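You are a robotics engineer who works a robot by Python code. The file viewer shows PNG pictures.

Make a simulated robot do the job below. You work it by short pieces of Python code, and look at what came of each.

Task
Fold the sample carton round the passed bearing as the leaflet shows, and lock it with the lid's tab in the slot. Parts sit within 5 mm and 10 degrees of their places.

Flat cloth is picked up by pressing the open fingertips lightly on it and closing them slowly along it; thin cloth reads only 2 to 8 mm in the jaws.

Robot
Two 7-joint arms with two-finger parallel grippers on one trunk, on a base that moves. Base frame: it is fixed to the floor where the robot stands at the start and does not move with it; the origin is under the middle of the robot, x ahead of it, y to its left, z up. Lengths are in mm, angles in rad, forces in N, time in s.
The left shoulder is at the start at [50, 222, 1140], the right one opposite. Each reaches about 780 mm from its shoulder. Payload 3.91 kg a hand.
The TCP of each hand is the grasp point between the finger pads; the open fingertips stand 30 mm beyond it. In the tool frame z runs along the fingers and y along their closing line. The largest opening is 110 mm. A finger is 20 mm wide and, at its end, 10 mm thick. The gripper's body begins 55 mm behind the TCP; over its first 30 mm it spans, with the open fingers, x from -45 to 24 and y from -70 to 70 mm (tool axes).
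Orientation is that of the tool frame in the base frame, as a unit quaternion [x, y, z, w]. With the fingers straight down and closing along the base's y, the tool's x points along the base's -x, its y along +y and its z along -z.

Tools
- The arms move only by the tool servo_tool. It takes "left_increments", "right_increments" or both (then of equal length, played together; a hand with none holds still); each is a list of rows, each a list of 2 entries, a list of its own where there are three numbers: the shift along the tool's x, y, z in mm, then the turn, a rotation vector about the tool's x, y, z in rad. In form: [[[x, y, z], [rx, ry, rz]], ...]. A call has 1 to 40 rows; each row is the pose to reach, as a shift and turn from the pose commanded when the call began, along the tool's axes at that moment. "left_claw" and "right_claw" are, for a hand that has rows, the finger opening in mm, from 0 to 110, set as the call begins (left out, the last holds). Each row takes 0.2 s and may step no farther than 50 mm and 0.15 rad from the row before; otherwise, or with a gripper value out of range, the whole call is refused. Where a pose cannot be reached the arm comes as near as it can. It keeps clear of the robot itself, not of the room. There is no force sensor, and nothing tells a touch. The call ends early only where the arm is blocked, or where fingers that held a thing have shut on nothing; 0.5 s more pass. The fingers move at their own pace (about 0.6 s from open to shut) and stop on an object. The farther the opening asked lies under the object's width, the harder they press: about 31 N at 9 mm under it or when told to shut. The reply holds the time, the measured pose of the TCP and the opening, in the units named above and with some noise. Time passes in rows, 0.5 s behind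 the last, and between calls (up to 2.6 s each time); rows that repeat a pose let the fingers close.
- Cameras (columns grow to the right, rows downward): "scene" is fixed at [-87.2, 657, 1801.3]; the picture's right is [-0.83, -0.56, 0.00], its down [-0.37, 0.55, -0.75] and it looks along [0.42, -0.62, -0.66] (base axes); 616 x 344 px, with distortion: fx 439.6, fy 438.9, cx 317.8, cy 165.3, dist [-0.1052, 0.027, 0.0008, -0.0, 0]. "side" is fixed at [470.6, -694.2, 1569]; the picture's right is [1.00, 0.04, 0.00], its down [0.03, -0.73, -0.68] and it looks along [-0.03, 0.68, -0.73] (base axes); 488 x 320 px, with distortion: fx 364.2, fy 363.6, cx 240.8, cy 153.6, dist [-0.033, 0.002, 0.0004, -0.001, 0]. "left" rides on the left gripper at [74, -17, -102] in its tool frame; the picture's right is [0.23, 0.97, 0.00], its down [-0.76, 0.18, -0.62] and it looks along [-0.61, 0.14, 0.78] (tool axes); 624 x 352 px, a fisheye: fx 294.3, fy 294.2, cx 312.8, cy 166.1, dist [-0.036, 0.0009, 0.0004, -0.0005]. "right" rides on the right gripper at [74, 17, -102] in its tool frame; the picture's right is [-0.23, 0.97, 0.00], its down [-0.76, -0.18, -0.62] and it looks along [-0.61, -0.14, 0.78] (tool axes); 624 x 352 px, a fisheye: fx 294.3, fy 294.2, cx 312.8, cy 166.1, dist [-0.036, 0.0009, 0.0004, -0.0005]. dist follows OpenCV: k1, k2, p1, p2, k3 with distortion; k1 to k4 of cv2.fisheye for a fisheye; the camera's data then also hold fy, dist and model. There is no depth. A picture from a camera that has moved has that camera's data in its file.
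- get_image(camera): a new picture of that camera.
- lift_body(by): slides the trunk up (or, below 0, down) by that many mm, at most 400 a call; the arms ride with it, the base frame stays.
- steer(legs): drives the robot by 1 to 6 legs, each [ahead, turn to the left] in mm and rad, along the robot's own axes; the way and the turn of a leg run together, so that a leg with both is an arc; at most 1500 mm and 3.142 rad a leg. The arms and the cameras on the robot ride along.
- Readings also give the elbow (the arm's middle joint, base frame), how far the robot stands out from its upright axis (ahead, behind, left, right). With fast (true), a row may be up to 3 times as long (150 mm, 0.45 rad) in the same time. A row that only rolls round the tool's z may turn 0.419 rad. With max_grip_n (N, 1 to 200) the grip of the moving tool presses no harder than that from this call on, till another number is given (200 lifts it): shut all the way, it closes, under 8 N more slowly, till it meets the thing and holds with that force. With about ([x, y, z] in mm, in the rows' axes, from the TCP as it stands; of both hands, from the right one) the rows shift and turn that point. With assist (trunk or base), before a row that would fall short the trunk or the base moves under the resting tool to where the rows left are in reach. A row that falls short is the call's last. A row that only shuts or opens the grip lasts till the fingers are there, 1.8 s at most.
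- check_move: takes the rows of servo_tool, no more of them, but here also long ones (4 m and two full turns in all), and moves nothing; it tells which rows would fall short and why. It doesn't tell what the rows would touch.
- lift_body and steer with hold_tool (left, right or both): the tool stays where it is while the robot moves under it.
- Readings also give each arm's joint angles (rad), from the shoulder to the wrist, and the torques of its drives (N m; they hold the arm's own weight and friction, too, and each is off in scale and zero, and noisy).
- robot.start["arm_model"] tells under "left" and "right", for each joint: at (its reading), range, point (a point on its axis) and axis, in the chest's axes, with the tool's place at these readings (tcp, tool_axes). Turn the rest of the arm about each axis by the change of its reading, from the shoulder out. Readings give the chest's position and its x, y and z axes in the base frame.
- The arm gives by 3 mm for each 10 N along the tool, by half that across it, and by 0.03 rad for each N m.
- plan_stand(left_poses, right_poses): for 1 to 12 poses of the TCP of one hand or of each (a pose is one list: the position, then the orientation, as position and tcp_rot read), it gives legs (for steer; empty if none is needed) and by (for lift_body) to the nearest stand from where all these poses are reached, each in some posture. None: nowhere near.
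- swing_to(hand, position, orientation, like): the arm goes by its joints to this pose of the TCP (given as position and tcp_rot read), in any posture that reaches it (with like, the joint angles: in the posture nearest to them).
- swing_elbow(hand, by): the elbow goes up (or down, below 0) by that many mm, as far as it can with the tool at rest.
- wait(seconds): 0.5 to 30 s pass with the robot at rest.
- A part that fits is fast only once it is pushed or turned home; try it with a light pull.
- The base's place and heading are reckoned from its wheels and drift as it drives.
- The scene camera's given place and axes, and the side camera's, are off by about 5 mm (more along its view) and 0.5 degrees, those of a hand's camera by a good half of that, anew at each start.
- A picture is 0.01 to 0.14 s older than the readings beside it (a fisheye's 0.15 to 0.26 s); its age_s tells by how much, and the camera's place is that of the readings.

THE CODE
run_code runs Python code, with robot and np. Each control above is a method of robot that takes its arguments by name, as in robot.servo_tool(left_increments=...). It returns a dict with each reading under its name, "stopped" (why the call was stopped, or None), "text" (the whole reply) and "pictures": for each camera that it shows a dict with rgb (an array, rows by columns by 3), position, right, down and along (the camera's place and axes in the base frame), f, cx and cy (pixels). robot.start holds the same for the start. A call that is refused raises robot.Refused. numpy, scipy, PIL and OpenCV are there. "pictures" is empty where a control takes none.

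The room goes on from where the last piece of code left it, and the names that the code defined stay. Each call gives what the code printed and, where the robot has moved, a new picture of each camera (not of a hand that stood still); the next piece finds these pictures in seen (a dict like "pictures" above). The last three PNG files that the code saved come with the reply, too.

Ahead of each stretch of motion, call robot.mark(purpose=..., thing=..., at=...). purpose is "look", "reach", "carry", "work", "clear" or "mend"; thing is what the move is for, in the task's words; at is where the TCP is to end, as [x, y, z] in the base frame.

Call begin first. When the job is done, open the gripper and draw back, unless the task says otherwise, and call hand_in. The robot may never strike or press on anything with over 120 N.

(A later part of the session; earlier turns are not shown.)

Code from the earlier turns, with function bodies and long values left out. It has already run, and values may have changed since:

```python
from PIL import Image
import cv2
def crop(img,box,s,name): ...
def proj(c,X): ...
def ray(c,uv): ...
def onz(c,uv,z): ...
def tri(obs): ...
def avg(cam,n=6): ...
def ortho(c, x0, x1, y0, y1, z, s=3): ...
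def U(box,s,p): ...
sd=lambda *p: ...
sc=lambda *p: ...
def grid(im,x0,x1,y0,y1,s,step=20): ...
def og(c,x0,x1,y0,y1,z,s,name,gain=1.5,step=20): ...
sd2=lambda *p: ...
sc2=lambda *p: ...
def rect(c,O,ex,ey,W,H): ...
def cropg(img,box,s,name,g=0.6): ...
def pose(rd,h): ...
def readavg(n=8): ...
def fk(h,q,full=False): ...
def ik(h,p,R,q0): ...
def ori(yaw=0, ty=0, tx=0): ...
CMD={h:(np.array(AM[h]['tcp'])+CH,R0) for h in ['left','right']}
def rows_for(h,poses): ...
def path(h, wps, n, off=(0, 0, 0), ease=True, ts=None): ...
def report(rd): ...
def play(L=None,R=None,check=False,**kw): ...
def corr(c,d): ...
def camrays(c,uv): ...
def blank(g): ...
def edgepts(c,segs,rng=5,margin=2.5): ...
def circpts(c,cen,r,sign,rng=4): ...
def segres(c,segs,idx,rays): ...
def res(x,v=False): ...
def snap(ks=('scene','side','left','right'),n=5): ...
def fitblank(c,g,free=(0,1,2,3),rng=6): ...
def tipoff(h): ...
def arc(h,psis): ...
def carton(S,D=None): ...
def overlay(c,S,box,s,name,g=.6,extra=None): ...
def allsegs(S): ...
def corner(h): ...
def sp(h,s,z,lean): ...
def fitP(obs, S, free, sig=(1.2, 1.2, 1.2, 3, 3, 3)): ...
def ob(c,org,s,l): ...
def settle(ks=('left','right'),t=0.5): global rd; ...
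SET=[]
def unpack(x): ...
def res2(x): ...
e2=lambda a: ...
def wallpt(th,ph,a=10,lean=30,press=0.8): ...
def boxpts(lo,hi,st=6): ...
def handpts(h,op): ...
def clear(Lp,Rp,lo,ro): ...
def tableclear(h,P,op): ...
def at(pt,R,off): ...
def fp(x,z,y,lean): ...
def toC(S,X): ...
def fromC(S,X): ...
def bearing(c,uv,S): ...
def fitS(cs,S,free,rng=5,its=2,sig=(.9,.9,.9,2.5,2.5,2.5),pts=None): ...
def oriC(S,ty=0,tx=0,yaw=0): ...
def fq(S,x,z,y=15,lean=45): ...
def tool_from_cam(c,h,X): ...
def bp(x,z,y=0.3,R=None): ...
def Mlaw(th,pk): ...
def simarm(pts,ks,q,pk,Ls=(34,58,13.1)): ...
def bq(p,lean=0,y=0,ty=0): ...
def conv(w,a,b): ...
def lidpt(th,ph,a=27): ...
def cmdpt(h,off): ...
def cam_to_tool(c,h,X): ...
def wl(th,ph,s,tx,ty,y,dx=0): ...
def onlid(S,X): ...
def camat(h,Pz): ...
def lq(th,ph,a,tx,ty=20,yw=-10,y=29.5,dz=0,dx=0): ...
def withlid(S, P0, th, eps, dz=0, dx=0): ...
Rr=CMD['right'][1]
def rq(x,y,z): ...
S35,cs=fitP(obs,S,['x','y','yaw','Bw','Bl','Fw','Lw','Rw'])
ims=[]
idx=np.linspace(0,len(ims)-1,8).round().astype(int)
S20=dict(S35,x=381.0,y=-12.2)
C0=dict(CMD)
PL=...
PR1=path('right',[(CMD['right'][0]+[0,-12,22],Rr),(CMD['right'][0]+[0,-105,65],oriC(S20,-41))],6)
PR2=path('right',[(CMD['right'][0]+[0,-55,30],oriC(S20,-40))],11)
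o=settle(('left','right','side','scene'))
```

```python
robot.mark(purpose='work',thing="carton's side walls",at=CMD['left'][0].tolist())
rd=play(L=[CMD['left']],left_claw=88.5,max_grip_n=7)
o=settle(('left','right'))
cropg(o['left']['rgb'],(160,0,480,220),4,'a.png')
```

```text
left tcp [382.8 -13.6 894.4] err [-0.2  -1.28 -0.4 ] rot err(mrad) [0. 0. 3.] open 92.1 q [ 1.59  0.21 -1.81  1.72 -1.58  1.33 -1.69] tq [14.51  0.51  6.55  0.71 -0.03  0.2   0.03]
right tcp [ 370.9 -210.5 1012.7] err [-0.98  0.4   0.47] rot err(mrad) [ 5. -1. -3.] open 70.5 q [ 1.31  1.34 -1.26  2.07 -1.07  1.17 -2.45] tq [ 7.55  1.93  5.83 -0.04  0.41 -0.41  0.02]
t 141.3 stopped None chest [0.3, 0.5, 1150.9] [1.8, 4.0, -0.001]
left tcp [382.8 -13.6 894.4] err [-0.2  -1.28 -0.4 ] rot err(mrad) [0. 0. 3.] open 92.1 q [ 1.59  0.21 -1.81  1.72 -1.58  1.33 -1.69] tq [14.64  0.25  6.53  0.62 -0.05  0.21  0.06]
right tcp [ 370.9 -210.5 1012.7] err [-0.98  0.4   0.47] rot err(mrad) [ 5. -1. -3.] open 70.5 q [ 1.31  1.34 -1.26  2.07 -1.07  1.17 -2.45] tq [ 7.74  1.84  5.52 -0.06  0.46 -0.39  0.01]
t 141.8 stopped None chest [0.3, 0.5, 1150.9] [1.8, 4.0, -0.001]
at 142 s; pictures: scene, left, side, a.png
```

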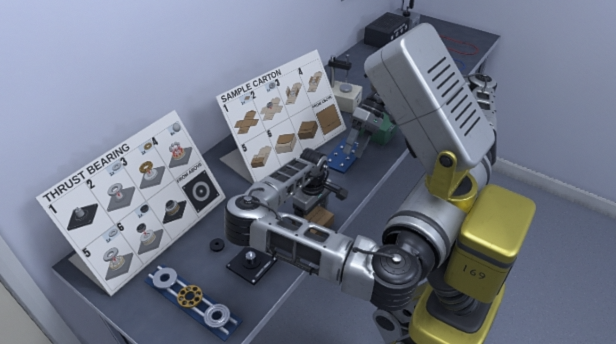

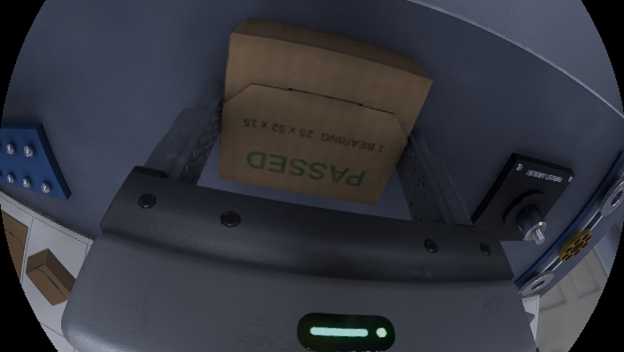

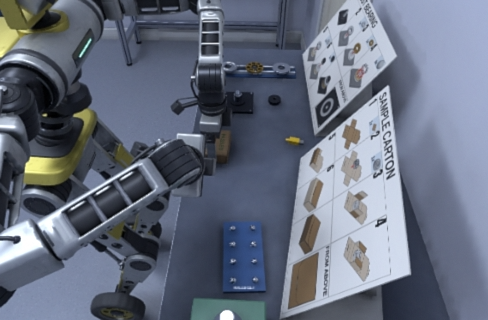

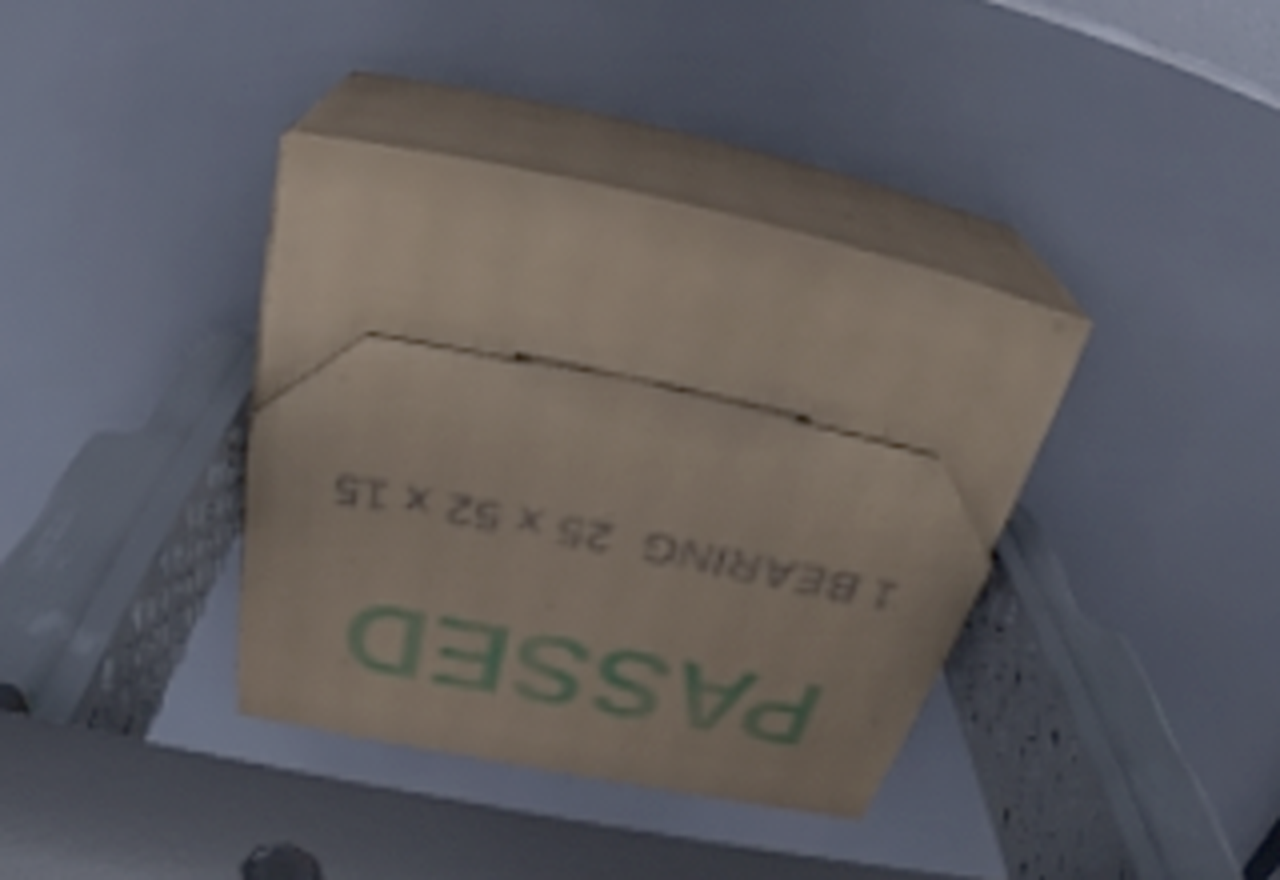

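```python
P=path('left',[(CMD['left'][0]+[0,0,40],CMD['left'][1]),(CMD['left'][0]+[-20,20,115],CMD['left'][1])],8)
robot.mark(purpose='clear',thing="sample carton",at=P[-1][0].tolist())
rd=play(L=[CMD['left']],left_claw=110,max_grip_n=200)
if rd['left_opening']>105:
    rd=play(L=P)
    o=settle(('left','right','side','scene'))
    cropg(o['left']['rgb'],(200,0,400,140),6,'a.png')
    cropg(o['right']['rgb'],(295,0,425,90),8,'b.png')
    cropg(o['scene']['rgb'],(270,170,360,245),10,'c.png')
```

```text
left tcp [382.8 -13.6 894.4] err [-0.2  -1.28 -0.4 ] rot err(mrad) [0. 0. 3.] open 109.9 q [ 1.59  0.21 -1.81  1.72 -1.58  1.33 -1.69] tq [14.62  0.07  6.53  0.61 -0.05  0.2   0.04]
right tcp [ 370.9 -210.5 1012.7] err [-0.98  0.4   0.47] rot err(mrad) [ 5. -1. -3.] open 70.5 q [ 1.31  1.34 -1.26  2.07 -1.07  1.17 -2.45] tq [ 7.63  1.85  5.78  0.2   0.41 -0.38 -0.02]
t 142.4 stopped None chest [0.3, 0.5, 1150.9] [1.8, 4.0, -0.001]
left tcp [ 363.3    8.  1011. ] err [0.3  0.32 1.2 ] rot err(mrad) [-0. -2.  3.] open 109.9 q [ 1.78  0.31 -1.63  1.86 -1.37  1.52 -1.66] tq [13.9   0.74  6.46 -0.55 -0.01  0.22 -0.01]
right tcp [ 370.9 -210.5 1012.7] err [-0.98  0.4   0.47] rot err(mrad) [ 5. -1. -3.] open 70.5 q [ 1.31  1.34 -1.26  2.07 -1.07  1.17 -2.45] tq [ 7.71  2.13  5.38 -0.01  0.44 -0.38  0.01]
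t 144.4 stopped None chest [0.3, 0.5, 1150.9] [1.8, 4.0, -0.001]
left tcp [ 363.4    7.8 1010.7] err [0.4  0.12 0.9 ] rot err(mrad) [0. 0. 3.] open 109.9 q [ 1.78  0.31 -1.63  1.86 -1.37  1.52 -1.67] tq [13.54  0.26  6.42 -0.53 -0.06  0.19  0.02]
right tcp [ 370.9 -210.5 1012.7] err [-0.98  0.4   0.47] rot err(mrad) [ 5. -1. -3.] open 70.5 q [ 1.31  1.34 -1.26  2.07 -1.07  1.17 -2.45] tq [ 7.61  1.83  5.56 -0.05  0.44 -0.41  0.02]
t 144.9 stopped None chest [0.3, 0.5, 1150.9] [1.8, 4.0, -0.001]
at 145 s; pictures: scene, left, side, a.png, b.png, c.png
```

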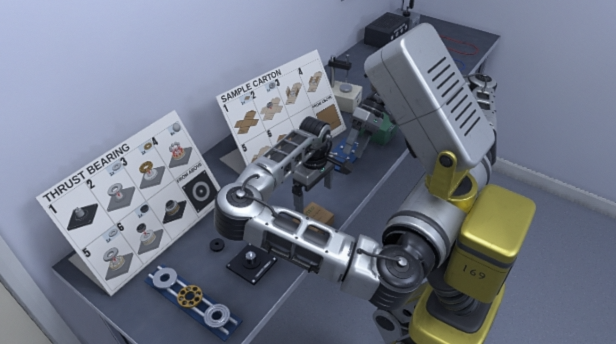

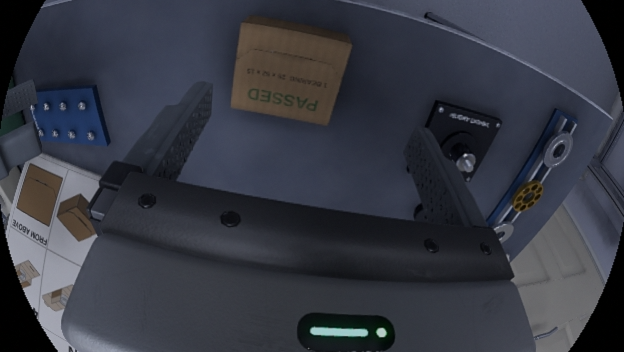

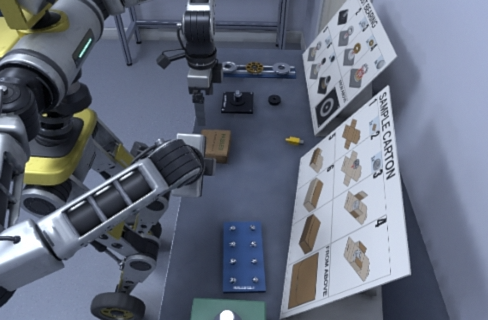

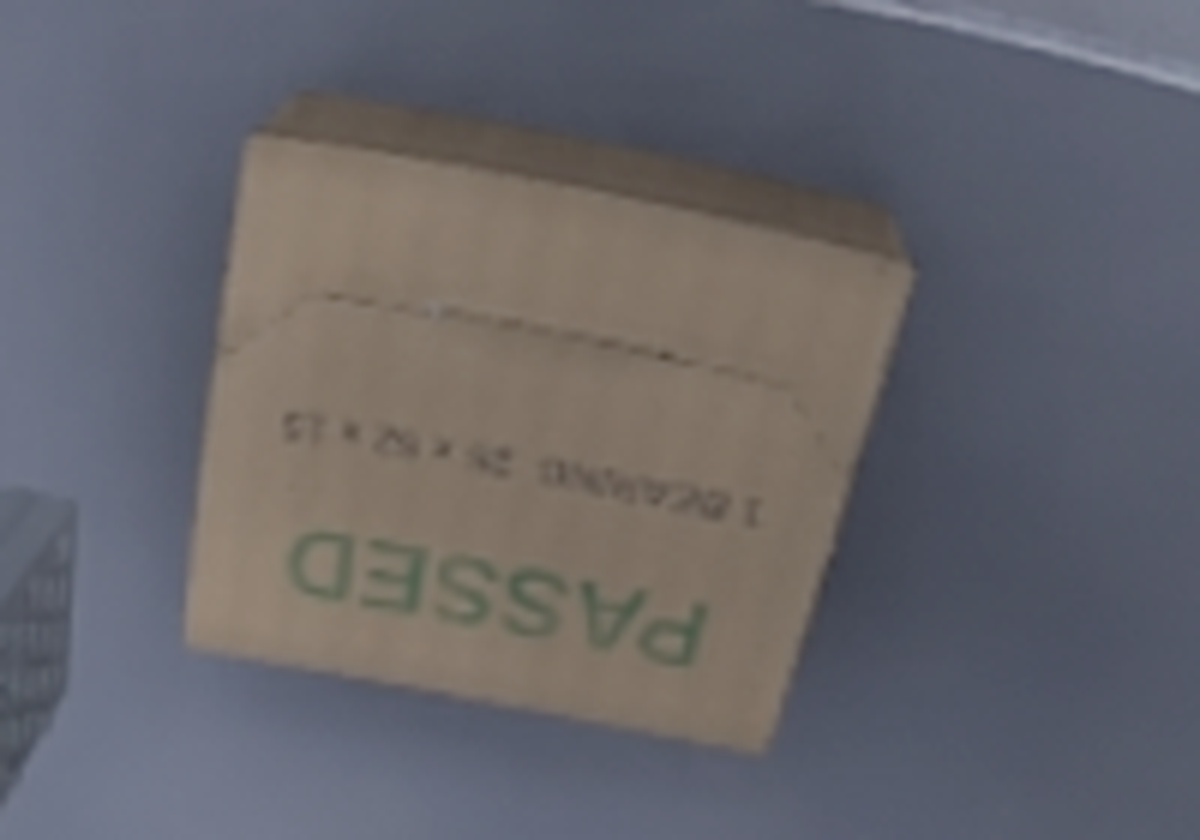

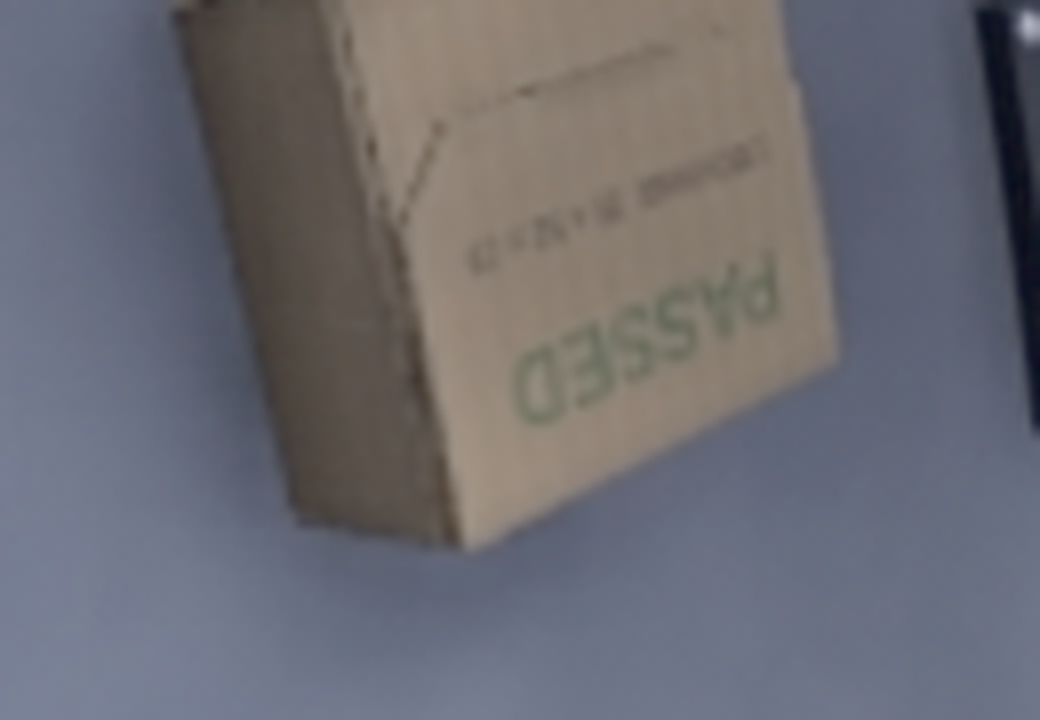

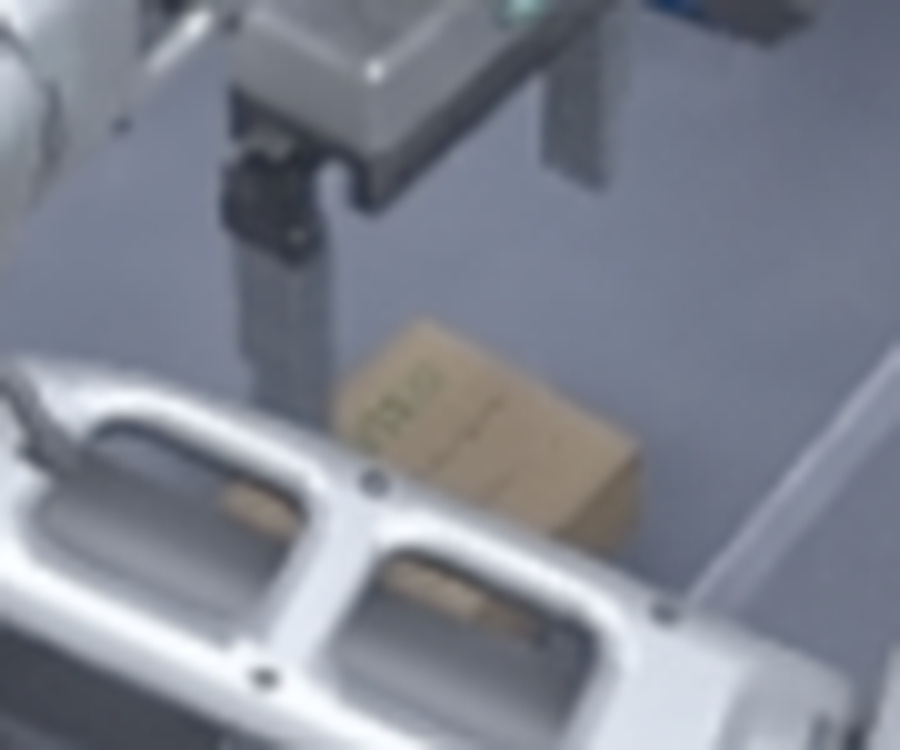

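```python
o1=o
o=settle(('left','right','side','scene'),2)
for k,b in [('left',(220,5,365,135)),('right',(305,0,410,80))]:
    d=np.abs(o[k]['rgb'].astype(float)-o1[k]['rgb'].astype(float))[b[1]:b[3],b[0]:b[2]].mean(2); print(k,d.mean().round(2),d.max().round(1))
obs=[ob(o['left'],(200,0),6,[('base',0,301,91),('base',3,892,210),('Fw',1,247,137),('Fw',2,914,268),('Bl',0,186,641),('Bl',5,764,756),('Bl',2,316,295),('Bl',3,790,387)]),
     ob(o['right'],(295,0),8,[('base',1,298,524),('Bl',0,467,552),('Bl',5,840,357),('Bl',4,799,85),('Bl',2,445,118),('Bl',1,400,226)])]
S36,cs=fitP(obs,dict(S35,Lw=89,Rw=89),['x','y','yaw','Bw','Bl','Fw'])
a=np.hstack([robot.start['pictures']['side']['rgb'],o['side']['rgb']]).astype(np.uint8)
Image.fromarray(a).resize((1464,480),Image.LANCZOS).save('a.png')
```

```text
left tcp [ 363.4    7.7 1010.6] err [0.4  0.02 0.8 ] rot err(mrad) [0. 0. 3.] open 109.9 q [ 1.78  0.31 -1.63  1.86 -1.37  1.52 -1.67] tq [14.    0.83  6.52 -0.49 -0.06  0.19  0.04]
right tcp [ 370.9 -210.5 1012.7] err [-0.98  0.4   0.47] rot err(mrad) [ 5. -1. -3.] open 70.5 q [ 1.31  1.34 -1.26  2.07 -1.07  1.17 -2.45] tq [ 7.64  1.87  5.47 -0.07  0.42 -0.39  0.03]
t 146.9 stopped None chest [0.3, 0.5, 1150.9] [1.8, 4.0, -0.001]
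left 2.92 32.0
right 0.99 9.0
{'x': 381.8, 'y': -12.0, 'yaw': -3.4, 'Bw': 90.6, 'Bl': 89.8, 'Fw': 91.6}
res [ 0.1  0.2 -0.4  0.1  0.9 -0.  -0.1  0.1 -0.3  0.5  0.7 -0.2 -0.3 -0.5 -0.3 -0.2 -0.3 -0.5  0.  -0.4 -0.   0.2  0.   0.1  0.1  0.3  0.1  0.2]
[[-0.16 -0.39  0.28 -0.29 -0.36 -0.92]
 [-0.06 -0.16  0.36  0.08 -0.76  0.62]]
at 147 s; pictures: scene, side, a.png
```

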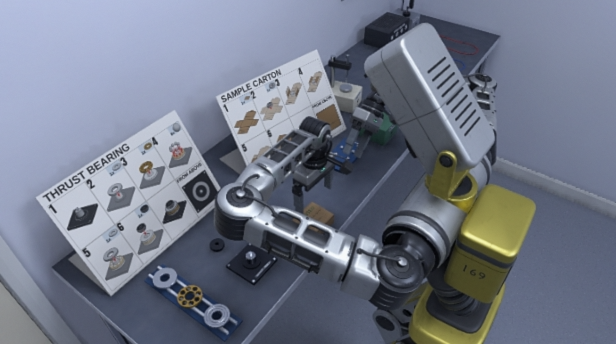

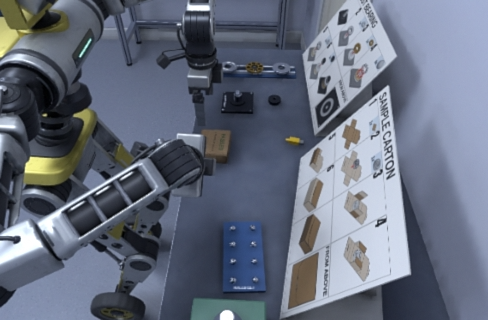

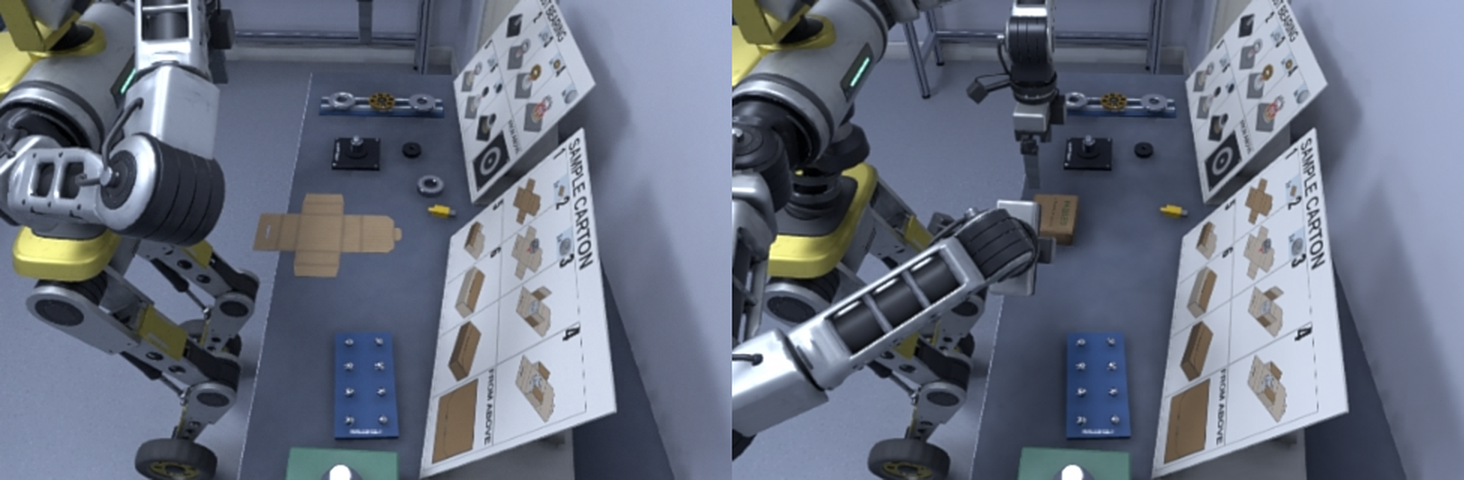

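Request:
hand_in()

```text
Handed in.
```

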